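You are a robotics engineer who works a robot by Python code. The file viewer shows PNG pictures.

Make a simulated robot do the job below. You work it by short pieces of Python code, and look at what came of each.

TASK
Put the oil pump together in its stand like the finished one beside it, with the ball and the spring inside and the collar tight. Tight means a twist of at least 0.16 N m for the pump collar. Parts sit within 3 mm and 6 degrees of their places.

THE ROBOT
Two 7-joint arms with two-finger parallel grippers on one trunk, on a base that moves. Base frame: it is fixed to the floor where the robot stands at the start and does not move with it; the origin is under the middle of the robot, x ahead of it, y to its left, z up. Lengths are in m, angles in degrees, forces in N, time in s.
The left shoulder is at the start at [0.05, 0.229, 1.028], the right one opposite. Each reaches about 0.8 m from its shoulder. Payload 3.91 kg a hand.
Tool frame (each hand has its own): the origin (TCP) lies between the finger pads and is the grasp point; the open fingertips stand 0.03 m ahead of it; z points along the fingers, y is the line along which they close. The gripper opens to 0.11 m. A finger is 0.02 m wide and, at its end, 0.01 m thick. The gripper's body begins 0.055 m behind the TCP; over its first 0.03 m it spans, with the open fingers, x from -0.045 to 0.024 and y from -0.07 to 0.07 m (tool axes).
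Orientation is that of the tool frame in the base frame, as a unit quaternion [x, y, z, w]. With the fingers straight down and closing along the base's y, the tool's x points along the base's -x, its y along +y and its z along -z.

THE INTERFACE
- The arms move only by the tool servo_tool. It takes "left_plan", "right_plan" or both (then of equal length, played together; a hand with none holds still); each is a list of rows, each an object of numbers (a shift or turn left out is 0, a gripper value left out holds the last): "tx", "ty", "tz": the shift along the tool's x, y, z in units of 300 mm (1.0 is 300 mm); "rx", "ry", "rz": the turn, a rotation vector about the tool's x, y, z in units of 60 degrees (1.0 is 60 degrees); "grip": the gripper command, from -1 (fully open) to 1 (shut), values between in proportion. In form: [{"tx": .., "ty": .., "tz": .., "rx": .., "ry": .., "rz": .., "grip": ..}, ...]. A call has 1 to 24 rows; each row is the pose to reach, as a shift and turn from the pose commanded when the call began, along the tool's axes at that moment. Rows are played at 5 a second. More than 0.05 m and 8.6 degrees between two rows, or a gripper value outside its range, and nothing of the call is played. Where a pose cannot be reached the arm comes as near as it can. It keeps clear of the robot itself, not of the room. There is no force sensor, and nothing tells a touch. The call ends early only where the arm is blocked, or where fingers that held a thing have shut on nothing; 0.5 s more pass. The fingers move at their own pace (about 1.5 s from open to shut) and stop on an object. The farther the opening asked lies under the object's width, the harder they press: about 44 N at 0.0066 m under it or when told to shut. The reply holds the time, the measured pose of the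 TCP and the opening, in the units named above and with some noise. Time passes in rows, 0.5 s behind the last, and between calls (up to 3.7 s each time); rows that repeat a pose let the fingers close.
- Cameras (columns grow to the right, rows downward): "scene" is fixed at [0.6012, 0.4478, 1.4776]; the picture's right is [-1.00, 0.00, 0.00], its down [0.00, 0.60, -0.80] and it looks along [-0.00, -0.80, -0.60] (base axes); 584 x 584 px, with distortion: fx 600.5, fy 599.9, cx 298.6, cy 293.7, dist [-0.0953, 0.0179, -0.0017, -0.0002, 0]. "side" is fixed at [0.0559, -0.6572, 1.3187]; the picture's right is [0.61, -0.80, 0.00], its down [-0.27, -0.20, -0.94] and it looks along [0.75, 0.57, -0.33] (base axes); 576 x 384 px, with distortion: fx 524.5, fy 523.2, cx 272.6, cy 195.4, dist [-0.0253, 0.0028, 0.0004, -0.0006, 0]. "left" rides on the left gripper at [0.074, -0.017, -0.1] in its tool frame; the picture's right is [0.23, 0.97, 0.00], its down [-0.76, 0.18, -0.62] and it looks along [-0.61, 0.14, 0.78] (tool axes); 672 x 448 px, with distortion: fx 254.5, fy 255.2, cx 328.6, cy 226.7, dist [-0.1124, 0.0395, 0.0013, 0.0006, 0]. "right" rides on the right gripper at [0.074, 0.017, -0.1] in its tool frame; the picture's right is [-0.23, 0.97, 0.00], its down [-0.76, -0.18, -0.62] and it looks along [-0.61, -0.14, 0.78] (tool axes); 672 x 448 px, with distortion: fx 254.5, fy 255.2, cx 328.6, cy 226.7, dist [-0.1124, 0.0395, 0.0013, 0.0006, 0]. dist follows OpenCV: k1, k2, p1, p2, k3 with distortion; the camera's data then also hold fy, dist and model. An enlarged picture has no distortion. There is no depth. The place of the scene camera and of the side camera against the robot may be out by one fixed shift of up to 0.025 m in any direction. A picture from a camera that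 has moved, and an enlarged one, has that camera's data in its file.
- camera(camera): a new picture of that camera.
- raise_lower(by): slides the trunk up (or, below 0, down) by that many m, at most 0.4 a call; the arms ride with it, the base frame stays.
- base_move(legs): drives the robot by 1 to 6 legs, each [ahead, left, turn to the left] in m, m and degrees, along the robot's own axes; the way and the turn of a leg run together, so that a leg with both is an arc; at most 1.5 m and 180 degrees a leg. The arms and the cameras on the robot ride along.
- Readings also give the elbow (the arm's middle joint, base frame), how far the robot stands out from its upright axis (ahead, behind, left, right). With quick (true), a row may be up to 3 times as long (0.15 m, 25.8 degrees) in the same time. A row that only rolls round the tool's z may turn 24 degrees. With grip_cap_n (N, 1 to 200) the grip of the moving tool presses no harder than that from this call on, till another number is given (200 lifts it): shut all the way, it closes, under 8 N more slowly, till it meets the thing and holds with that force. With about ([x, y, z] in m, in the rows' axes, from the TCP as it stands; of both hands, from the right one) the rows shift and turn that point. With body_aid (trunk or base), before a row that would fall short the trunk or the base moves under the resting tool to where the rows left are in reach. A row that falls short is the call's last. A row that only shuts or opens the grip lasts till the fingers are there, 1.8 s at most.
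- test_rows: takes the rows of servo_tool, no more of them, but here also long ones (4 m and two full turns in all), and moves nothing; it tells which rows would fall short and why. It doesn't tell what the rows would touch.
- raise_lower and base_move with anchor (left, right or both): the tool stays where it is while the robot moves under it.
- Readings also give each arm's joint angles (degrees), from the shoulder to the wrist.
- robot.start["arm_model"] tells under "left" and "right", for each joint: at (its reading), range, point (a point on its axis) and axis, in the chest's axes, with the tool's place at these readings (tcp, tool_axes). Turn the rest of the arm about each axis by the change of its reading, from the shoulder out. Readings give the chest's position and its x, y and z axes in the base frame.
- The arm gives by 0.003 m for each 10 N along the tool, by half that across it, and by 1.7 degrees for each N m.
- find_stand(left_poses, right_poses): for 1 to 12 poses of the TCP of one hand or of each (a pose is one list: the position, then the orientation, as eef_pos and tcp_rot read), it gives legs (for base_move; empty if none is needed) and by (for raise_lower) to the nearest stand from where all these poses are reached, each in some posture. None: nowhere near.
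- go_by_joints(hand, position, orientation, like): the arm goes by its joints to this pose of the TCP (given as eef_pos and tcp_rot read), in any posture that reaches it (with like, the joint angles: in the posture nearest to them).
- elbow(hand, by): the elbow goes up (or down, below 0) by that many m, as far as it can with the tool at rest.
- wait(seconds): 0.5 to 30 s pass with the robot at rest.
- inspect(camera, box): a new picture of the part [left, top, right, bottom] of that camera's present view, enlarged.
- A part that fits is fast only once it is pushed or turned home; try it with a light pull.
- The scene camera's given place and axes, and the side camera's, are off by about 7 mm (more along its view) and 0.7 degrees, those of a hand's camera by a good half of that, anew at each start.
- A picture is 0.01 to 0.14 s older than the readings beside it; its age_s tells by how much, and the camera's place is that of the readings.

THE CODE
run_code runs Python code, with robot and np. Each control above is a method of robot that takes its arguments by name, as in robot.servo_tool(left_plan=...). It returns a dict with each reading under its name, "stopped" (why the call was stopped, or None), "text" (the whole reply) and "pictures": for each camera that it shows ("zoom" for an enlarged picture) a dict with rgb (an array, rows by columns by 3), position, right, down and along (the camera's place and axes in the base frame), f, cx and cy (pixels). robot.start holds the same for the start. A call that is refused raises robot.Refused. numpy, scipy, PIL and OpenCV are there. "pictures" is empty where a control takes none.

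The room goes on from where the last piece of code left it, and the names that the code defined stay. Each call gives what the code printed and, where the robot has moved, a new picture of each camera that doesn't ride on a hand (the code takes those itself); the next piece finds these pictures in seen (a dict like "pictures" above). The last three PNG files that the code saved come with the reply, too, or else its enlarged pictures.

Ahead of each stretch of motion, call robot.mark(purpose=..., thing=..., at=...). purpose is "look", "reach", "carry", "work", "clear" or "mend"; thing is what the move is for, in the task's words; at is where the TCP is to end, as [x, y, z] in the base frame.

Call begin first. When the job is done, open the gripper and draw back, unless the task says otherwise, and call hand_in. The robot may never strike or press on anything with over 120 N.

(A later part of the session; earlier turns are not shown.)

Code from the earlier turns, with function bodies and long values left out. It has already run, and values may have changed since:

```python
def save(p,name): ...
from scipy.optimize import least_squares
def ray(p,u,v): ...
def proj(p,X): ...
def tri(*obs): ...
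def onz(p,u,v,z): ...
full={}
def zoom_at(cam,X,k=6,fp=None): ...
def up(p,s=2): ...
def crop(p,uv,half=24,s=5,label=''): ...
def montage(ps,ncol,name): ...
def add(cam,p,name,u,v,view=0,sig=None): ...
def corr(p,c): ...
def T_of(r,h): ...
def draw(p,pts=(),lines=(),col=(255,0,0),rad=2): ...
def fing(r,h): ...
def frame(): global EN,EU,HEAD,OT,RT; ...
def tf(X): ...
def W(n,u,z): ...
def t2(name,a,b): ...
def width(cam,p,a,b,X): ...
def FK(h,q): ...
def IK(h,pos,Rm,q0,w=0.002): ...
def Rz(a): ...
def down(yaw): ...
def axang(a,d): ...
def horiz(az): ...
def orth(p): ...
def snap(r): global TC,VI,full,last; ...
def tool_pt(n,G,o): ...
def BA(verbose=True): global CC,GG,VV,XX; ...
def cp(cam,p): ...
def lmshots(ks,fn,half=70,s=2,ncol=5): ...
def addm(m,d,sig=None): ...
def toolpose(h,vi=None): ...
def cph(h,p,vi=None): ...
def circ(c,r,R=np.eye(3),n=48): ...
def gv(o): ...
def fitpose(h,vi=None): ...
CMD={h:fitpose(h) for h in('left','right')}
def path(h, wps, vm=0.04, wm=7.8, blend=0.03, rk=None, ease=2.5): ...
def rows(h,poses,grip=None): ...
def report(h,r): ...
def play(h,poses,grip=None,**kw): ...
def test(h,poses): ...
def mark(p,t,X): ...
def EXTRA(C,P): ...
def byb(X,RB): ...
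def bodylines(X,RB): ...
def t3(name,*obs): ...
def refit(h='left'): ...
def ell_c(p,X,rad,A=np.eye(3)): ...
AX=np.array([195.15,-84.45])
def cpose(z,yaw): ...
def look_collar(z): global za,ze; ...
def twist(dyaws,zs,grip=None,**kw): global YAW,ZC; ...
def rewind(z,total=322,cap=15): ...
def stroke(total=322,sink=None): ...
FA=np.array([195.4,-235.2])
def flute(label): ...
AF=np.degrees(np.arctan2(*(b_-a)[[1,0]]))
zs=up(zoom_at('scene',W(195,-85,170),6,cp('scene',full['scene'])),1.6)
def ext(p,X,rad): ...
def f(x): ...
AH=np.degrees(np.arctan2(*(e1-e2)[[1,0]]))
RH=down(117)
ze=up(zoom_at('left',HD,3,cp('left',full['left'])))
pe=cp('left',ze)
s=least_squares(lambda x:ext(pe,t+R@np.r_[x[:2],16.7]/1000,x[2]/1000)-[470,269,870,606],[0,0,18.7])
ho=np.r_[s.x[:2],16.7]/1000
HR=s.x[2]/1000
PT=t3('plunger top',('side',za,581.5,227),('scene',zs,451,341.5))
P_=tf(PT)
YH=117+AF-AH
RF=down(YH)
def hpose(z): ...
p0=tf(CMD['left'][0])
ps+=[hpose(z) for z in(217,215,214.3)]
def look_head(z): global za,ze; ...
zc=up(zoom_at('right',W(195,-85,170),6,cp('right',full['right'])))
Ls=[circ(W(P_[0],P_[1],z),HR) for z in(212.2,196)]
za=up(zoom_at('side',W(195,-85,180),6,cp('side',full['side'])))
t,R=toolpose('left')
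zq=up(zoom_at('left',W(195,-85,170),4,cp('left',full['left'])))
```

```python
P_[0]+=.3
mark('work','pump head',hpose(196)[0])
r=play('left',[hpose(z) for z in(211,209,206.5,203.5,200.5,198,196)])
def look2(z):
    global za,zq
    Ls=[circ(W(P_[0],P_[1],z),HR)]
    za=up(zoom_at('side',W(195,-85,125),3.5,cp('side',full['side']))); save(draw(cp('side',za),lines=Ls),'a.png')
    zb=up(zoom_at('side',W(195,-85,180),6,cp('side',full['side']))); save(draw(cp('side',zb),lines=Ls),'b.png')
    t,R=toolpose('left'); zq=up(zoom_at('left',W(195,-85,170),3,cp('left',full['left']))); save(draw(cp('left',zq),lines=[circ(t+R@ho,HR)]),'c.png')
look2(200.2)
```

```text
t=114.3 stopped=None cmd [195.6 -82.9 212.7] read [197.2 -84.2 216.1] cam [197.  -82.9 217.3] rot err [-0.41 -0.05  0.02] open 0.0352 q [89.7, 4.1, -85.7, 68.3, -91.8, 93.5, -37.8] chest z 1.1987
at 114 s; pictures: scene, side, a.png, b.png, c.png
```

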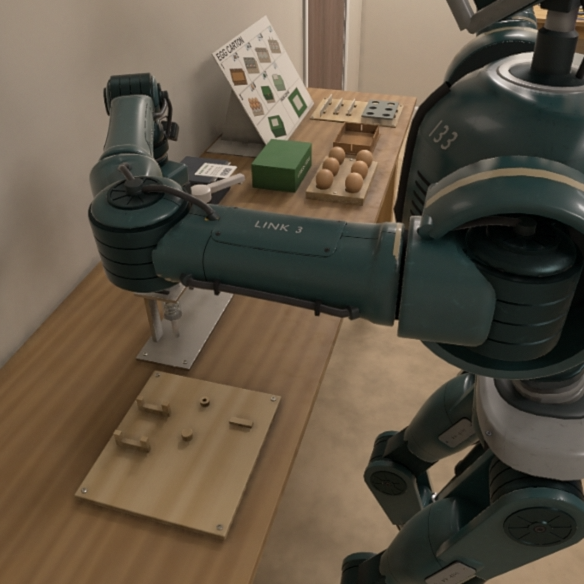

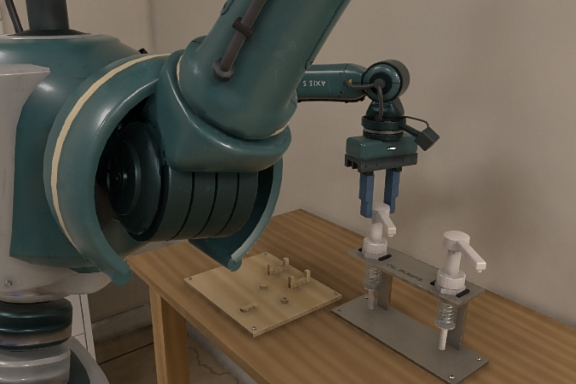

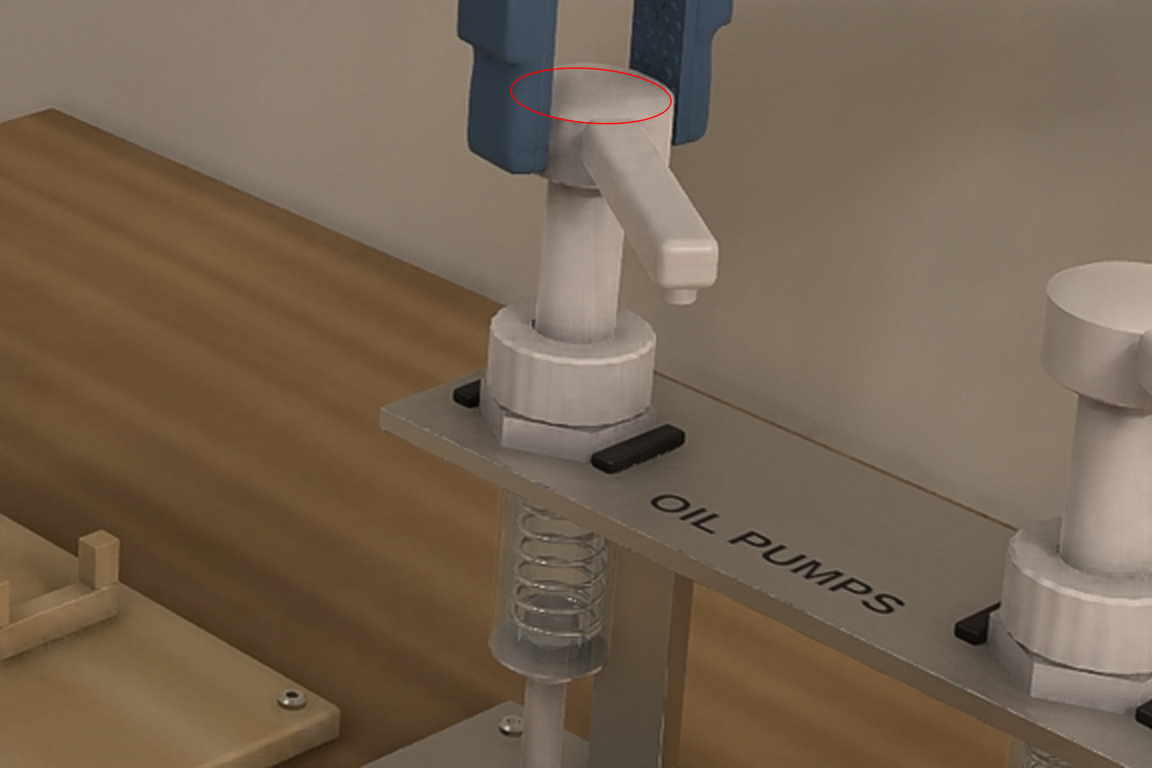

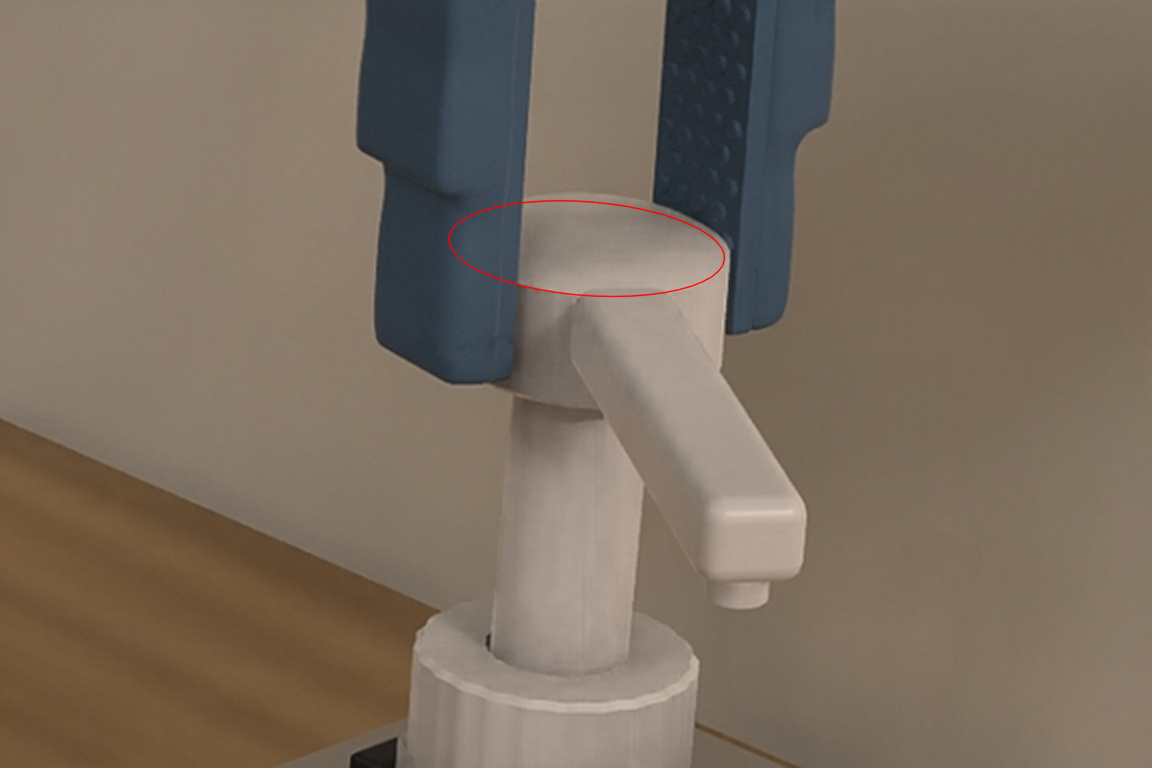

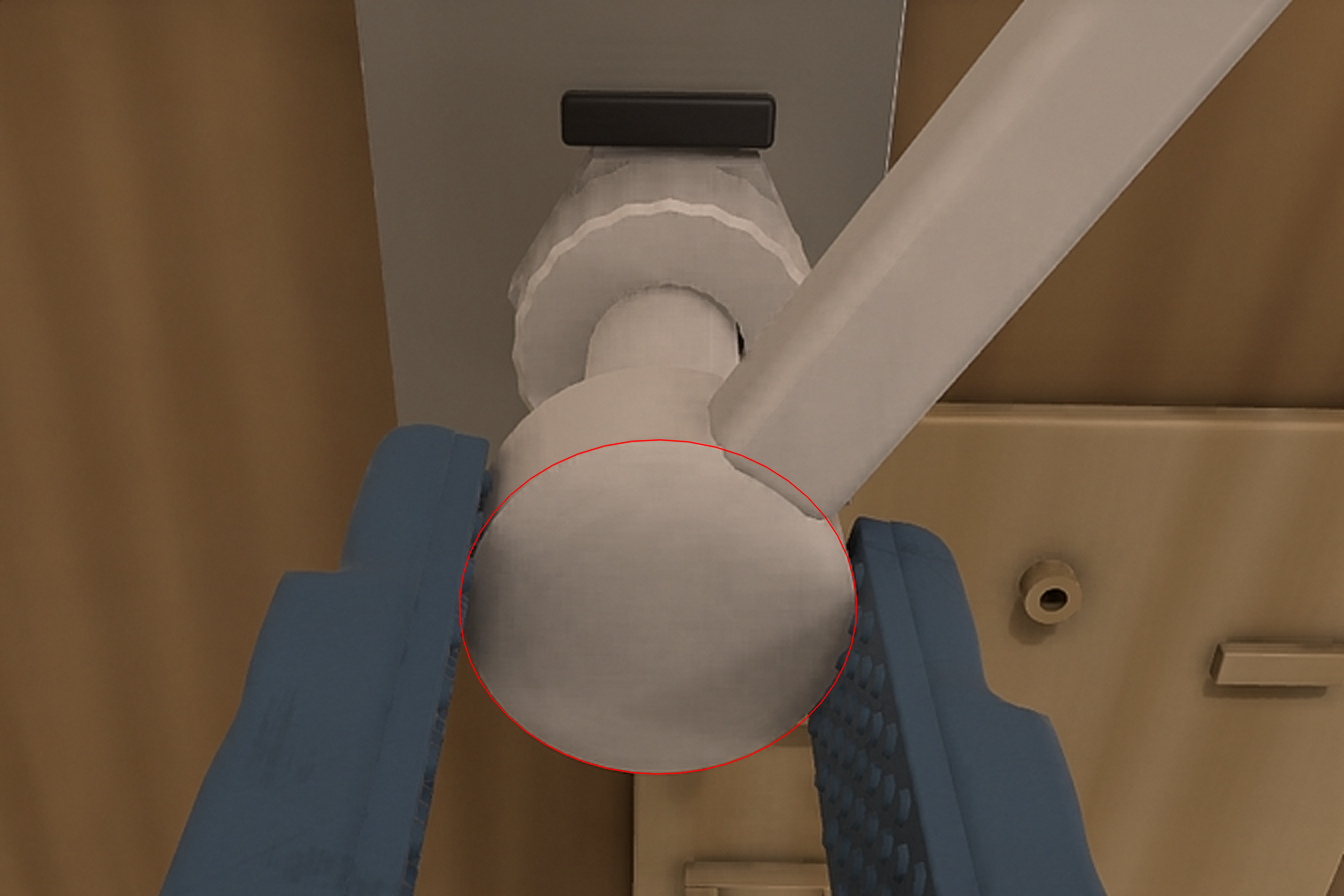

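```python
P_[0]-=.5; P_[1]+=.4
r=play('left',[hpose(z) for z in(193,191,190)])
zb=up(zoom_at('side',W(195,-85,180),6,cp('side',full['side']))); zpress=draw(cp('side',zb),lines=[circ(W(P_[0],P_[1],200.2),HR)])
r=play('left',[hpose(z) for z in(195,200,203.5,205.5)])
look2(200.2); save(zpress,'c.png')
```

```text
t=115.1 stopped=None cmd [195.1 -82.5 206.7] read [195.9 -83.2 215.6] cam [193.8 -82.9 214.8] rot err [-0.53 -0.36  0.02] open 0.0352 q [89.5, 4.2, -85.7, 68.8, -92.0, 93.2, -37.4] chest z 1.1991
t=116.2 stopped=None cmd [195.1 -82.5 222.2] read [195.9 -83.9 221.3] cam [194.8 -82.2 219.6] rot err [-0.26 -0.01  0.15] open 0.0352 q [90.1, 4.1, -85.5, 68.6, -91.5, 94.0, -37.4] chest z 1.1981
at 116 s; pictures: scene, side, a.png, b.png, c.png
```

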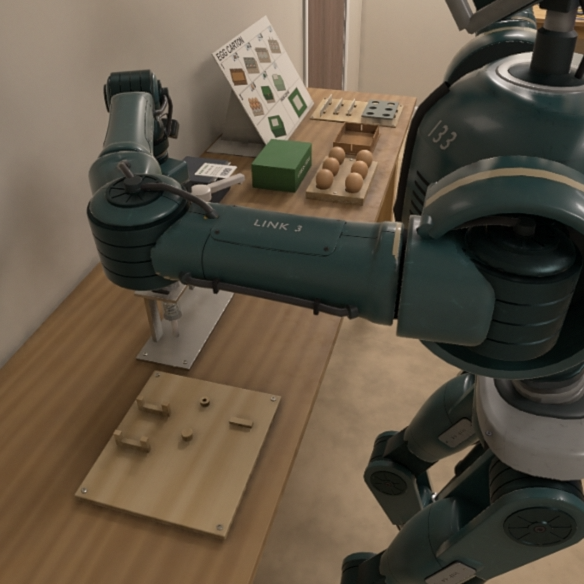

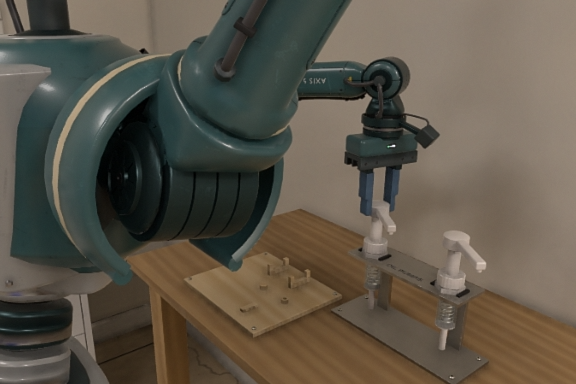

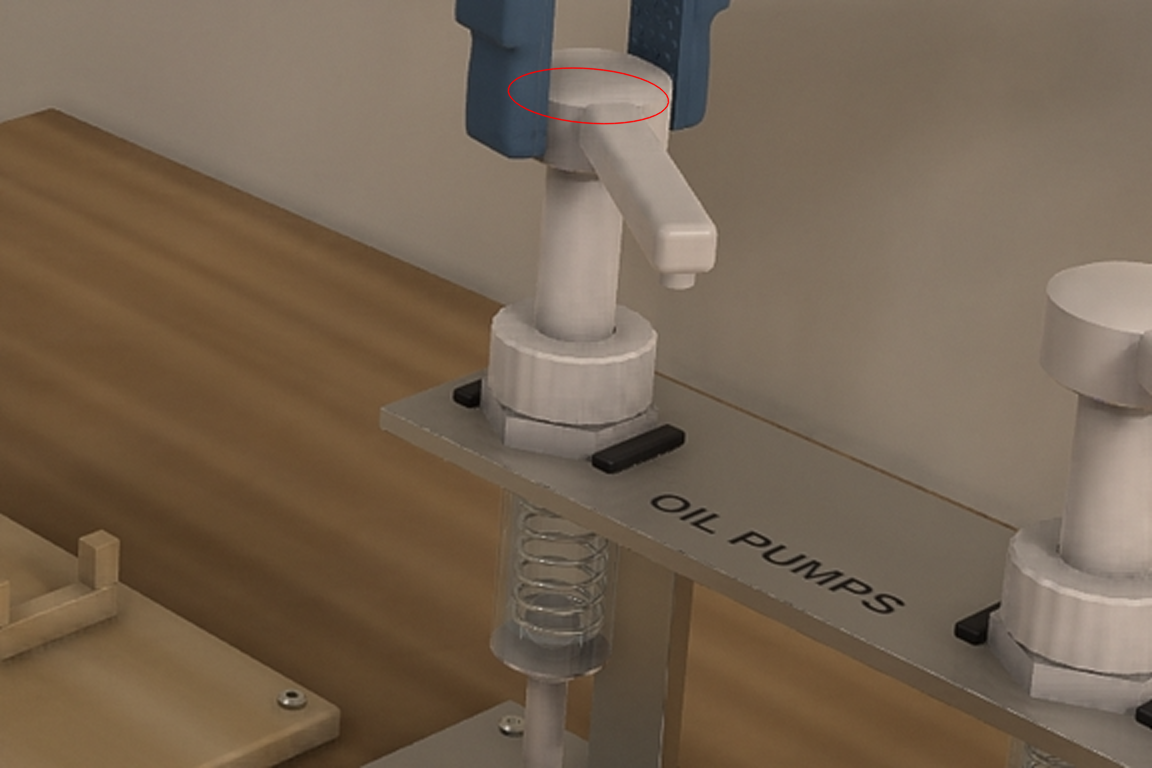

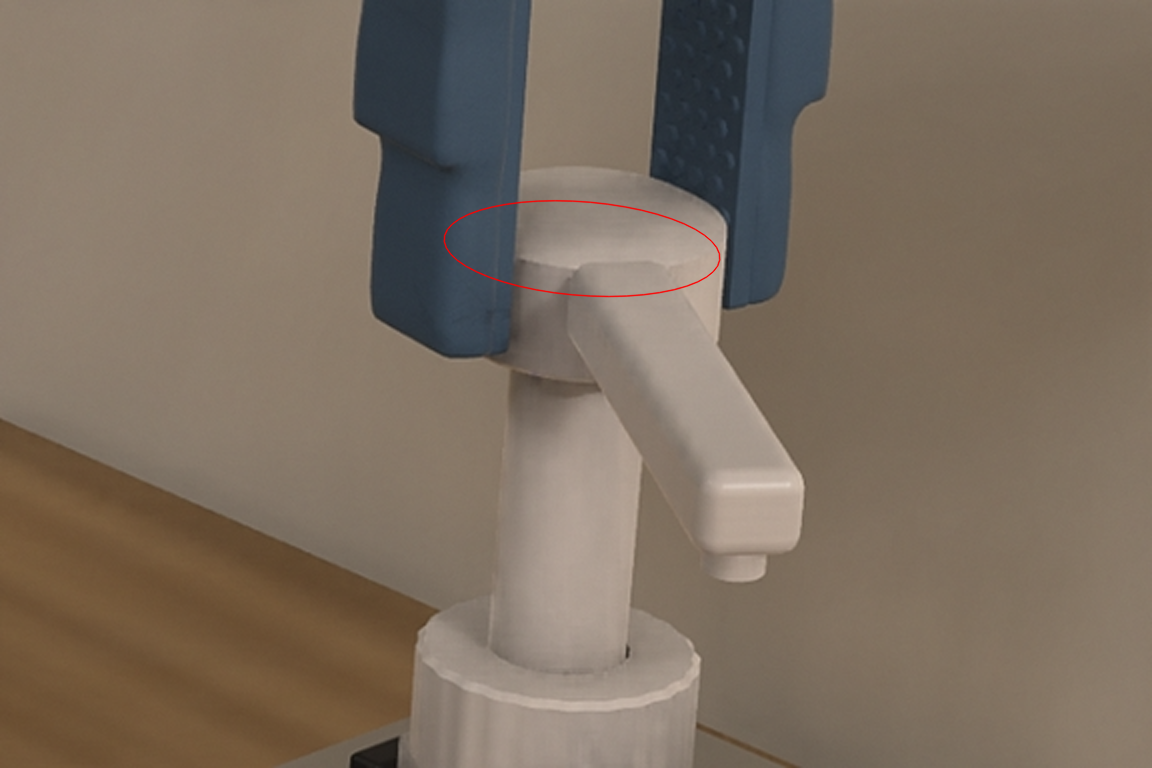

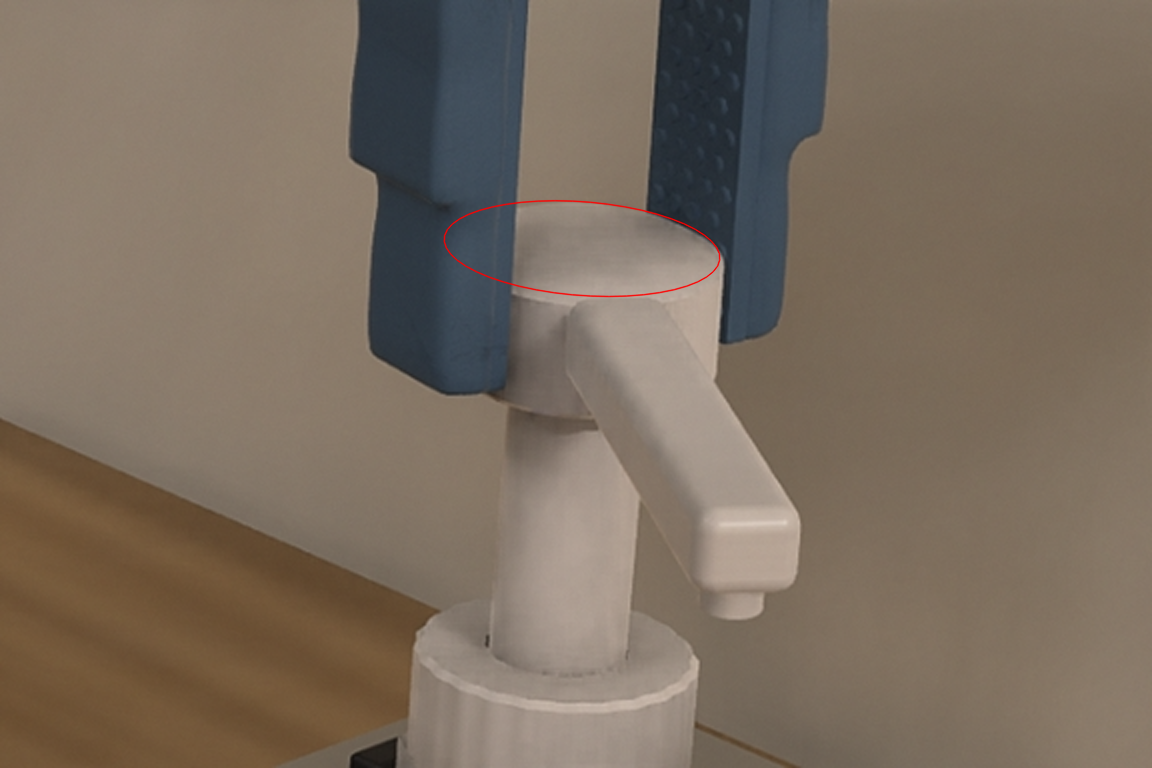

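```python
zs_=[zoom_at('side',W(195,-85,180),6,cp('side',full['side'])) for _ in range(4)]; zb=dict(zs_[0]); zb['rgb']=np.mean([z['rgb'] for z in zs_],0)
p=cp('side',zb); c1=crop(p,proj(p,W(195,-84.6,183)),55,6,'now'); im=c1['rgb'].astype(float); c1['rgb']=np.clip((im-70)*2.2,0,255).astype(np.uint8)
c2=draw(c1,lines=[circ(W(195,-84.6,182.3),.0096)])
montage([c1,c2],2,'a.png')
```

```text
at 116 s; pictures: a.png
```

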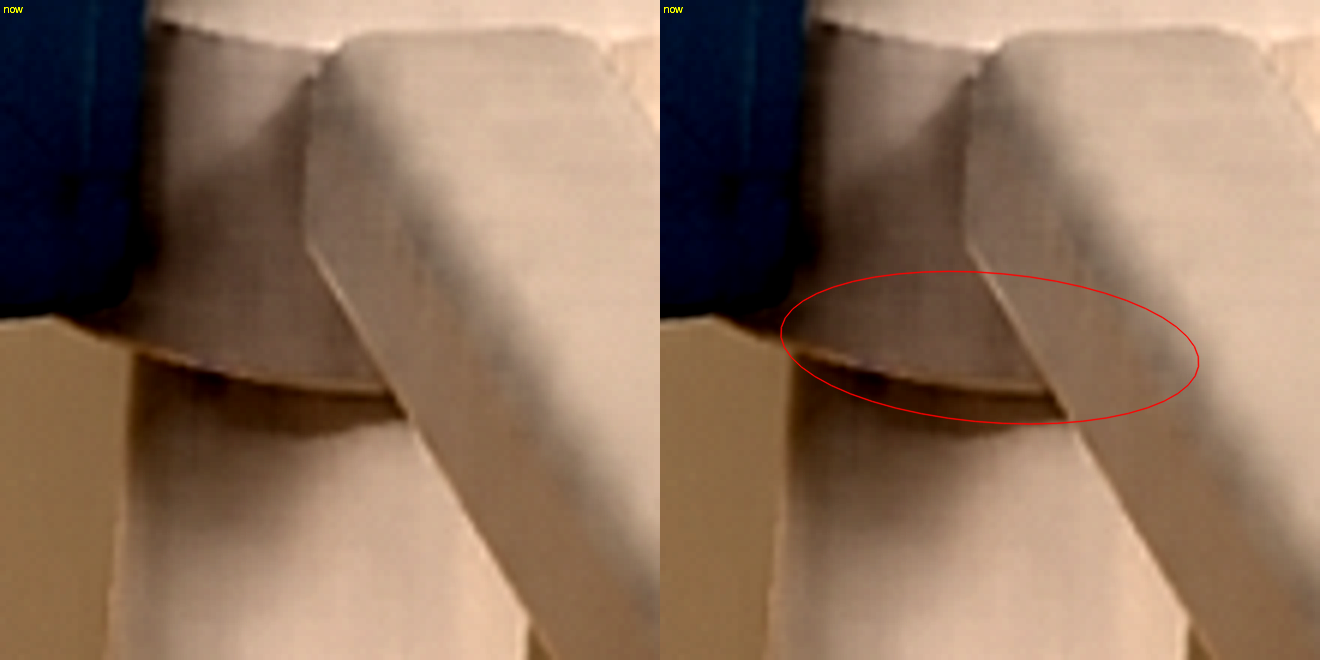

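```python
r=play('left',[hpose(z) for z in(208,209.5)])
zb=up(zoom_at('side',W(195,-85,180),6,cp('side',full['side']))); save(zb,'a.png')
```

```text
t=116.7 stopped=None cmd [195.1 -82.5 226.2] read [196.  -82.7 224.6] cam [194.6 -83.  224. ] rot err [-0.27  0.01  0.12] open 0.0352 q [90.5, 4.1, -85.3, 68.6, -91.2, 94.3, -37.4] chest z 1.1982
at 117 s; pictures: scene, side, a.png
```

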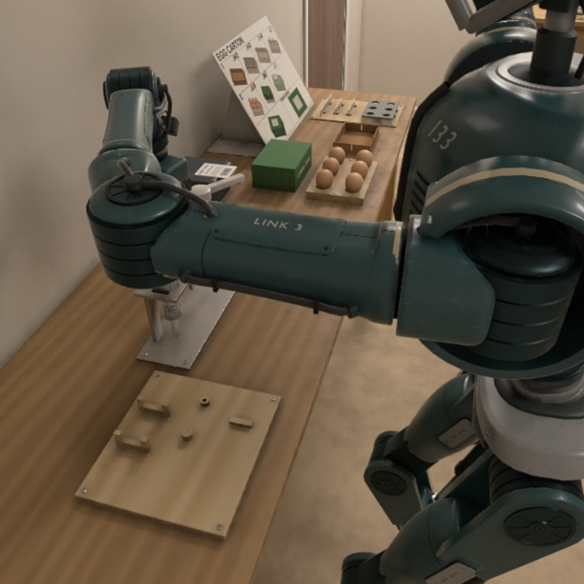

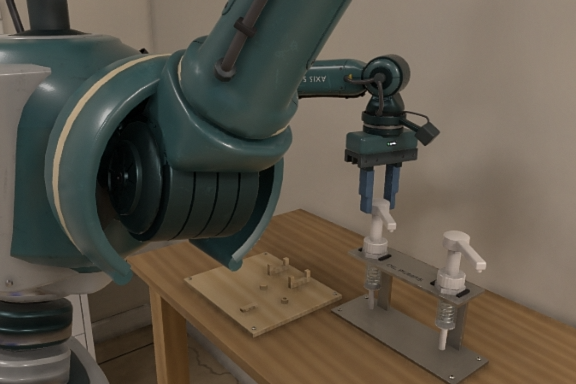

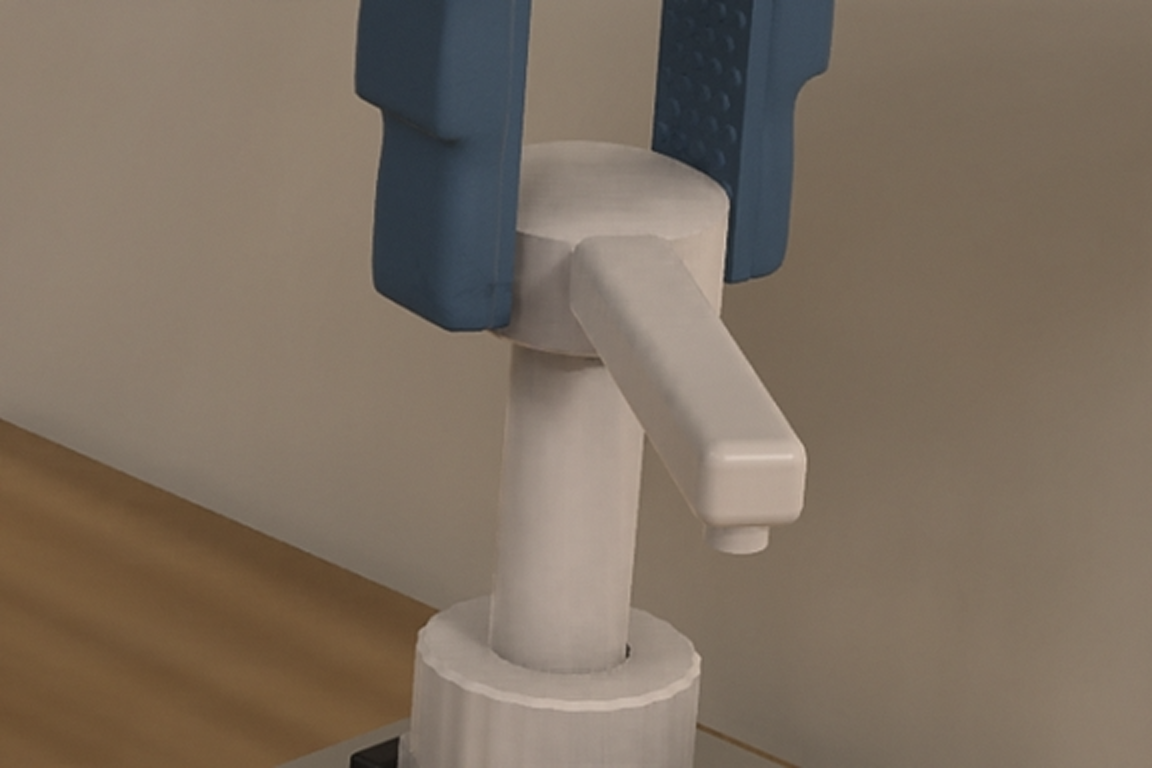

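```python
r=play('left',[hpose(z) for z in(206,202,199.5,199)])
mark('clear','pump head',W(90,20,300))
r=play('left',[CMD['left']],gv(60))
p0=tf(CMD['left'][0])
ps=path('left',[(W(p0[0],p0[1],290),RF),(W(90,20,300),RF)],blend=.03,ease=3.5)
r=play('left',ps,-1.0)
Ls=[circ(W(n,u,z),rr) for n,u in((195.4,-85.1),tuple(FA)) for z,rr in((200.3,.0186),(139.6,.0192))]
za=up(robot.inspect(camera='side',box=[300,190,540,350])['pictures']['zoom']); save(draw(cp('side',za),lines=Ls),'a.png')
zr=up(zoom_at('right',W(180,-185,190),4,cp('right',full['right']))); save(zr,'b.png')
zb=up(zoom_at('side',W(195,-85,95),5,cp('side',full['side']))); save(draw(cp('side',zb),lines=bodylines(W(195.4,-85.1,113),horiz(-60))[3:4]),'c.png')
```

```text
t=117.6 stopped=None cmd [195.1 -82.5 215.7] read [195.4 -85.1 216.2] cam [195.5 -83.1 216. ] rot err [-0.28 -0.04  0.04] open 0.0352 q [89.6, 4.1, -85.8, 68.6, -91.8, 93.5, -37.4] chest z 1.1983
t=118.4 stopped=None cmd [195.1 -82.5 215.7] read [196.7 -83.3 214.7] cam [195.9 -81.3 212.7] rot err [-0.38 -0.07  0.08] open 0.06 q [89.5, 4.3, -85.9, 68.7, -91.9, 93.3, -37.5] chest z 1.1982
t=120.6 stopped=None cmd [ 90.  20. 300.] read [ 92.   19.1 297.2] cam [ 90.9  20.2 296.4] rot err [-0.32 -0.19  0.05] open 0.1095 q [99.3, 28.5, -82.1, 106.2, -78.7, 99.1, -22.6] chest z 1.199
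at 121 s; pictures: scene, side, a.png, b.png, c.png
```

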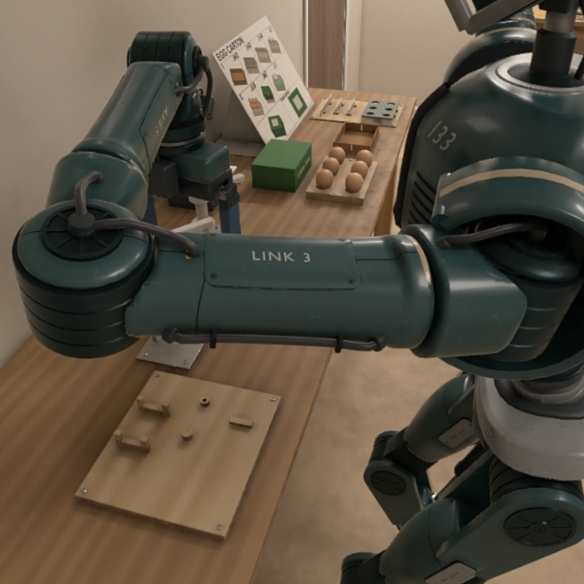

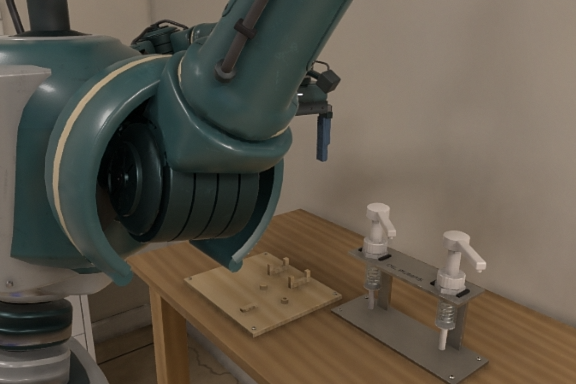

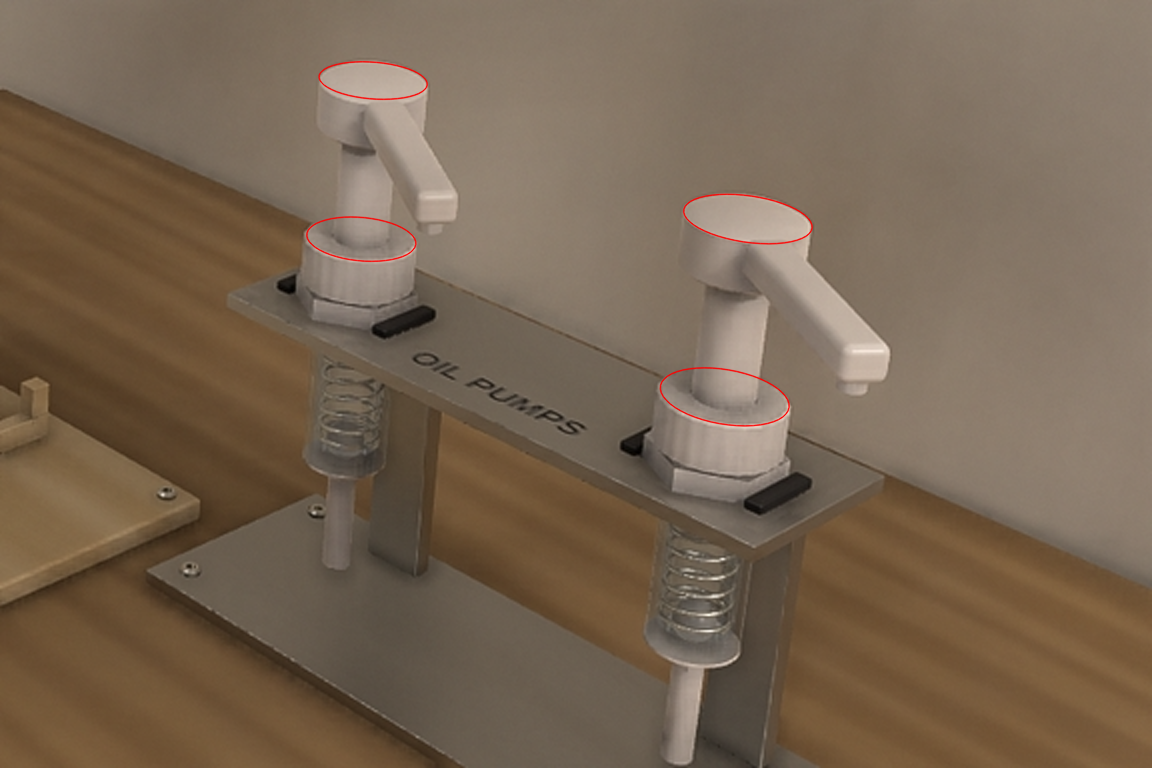

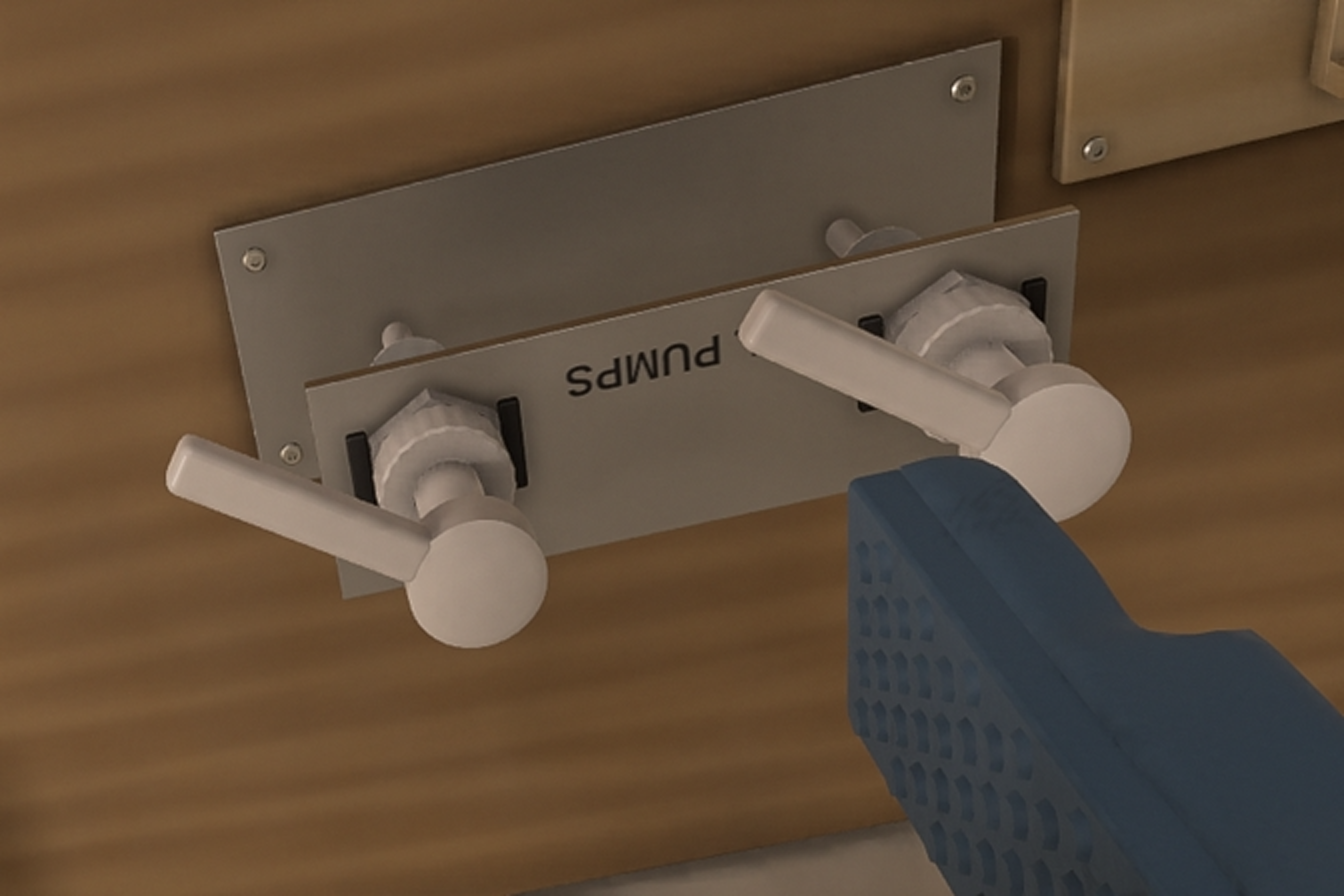

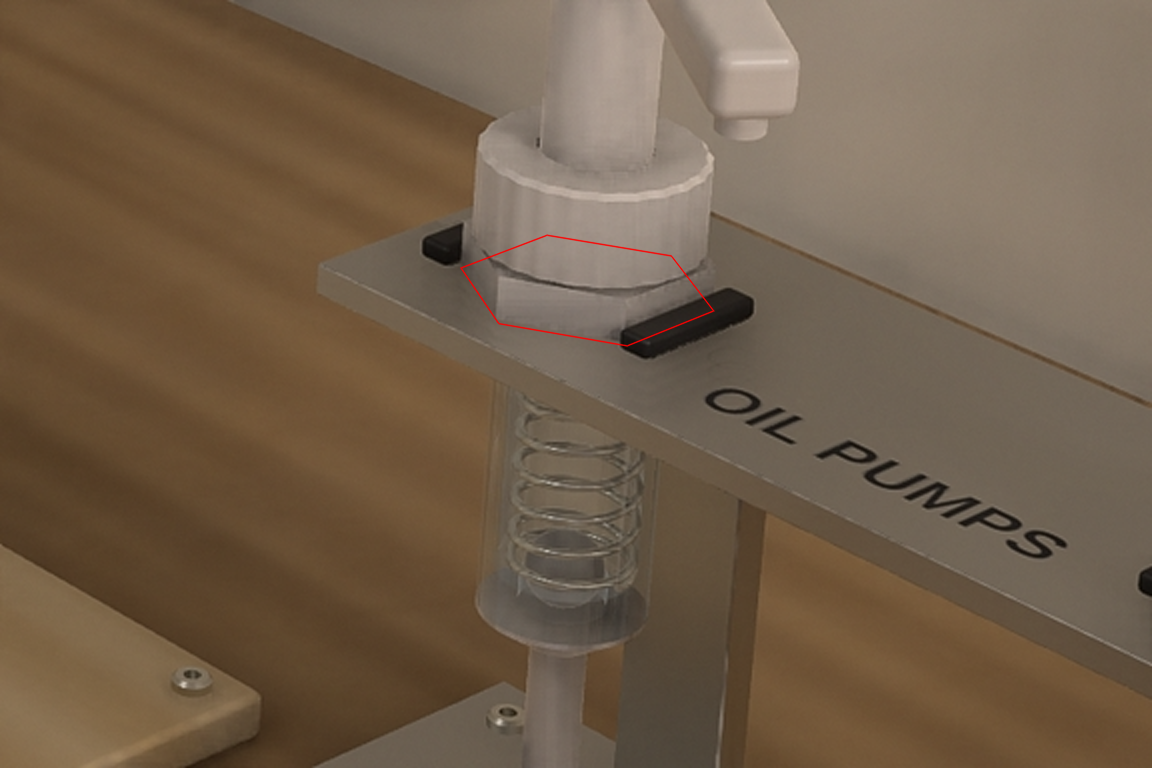

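```python
pr=cp('right',zr); zt=W(0,0,200.3)[2]
for nm,c_,e_ in(('finished',(478,583),(181,467)),('new',(1057,452),(757,322))):
    a=tf(onz(pr,*c_,zt)); b_=tf(onz(pr,*e_,zt)); print(nm,a,np.degrees(np.arctan2(*(b_-a)[[1,0]])).round(1))
```

```text
finished [ 196.1 -233.5  200.3] -125.2
new [194.  -84.7 200.3] -124.7
at 121 s; pictures: none, as the robot has not moved
```

Request:
hand_in()

```text
Handed in.
```

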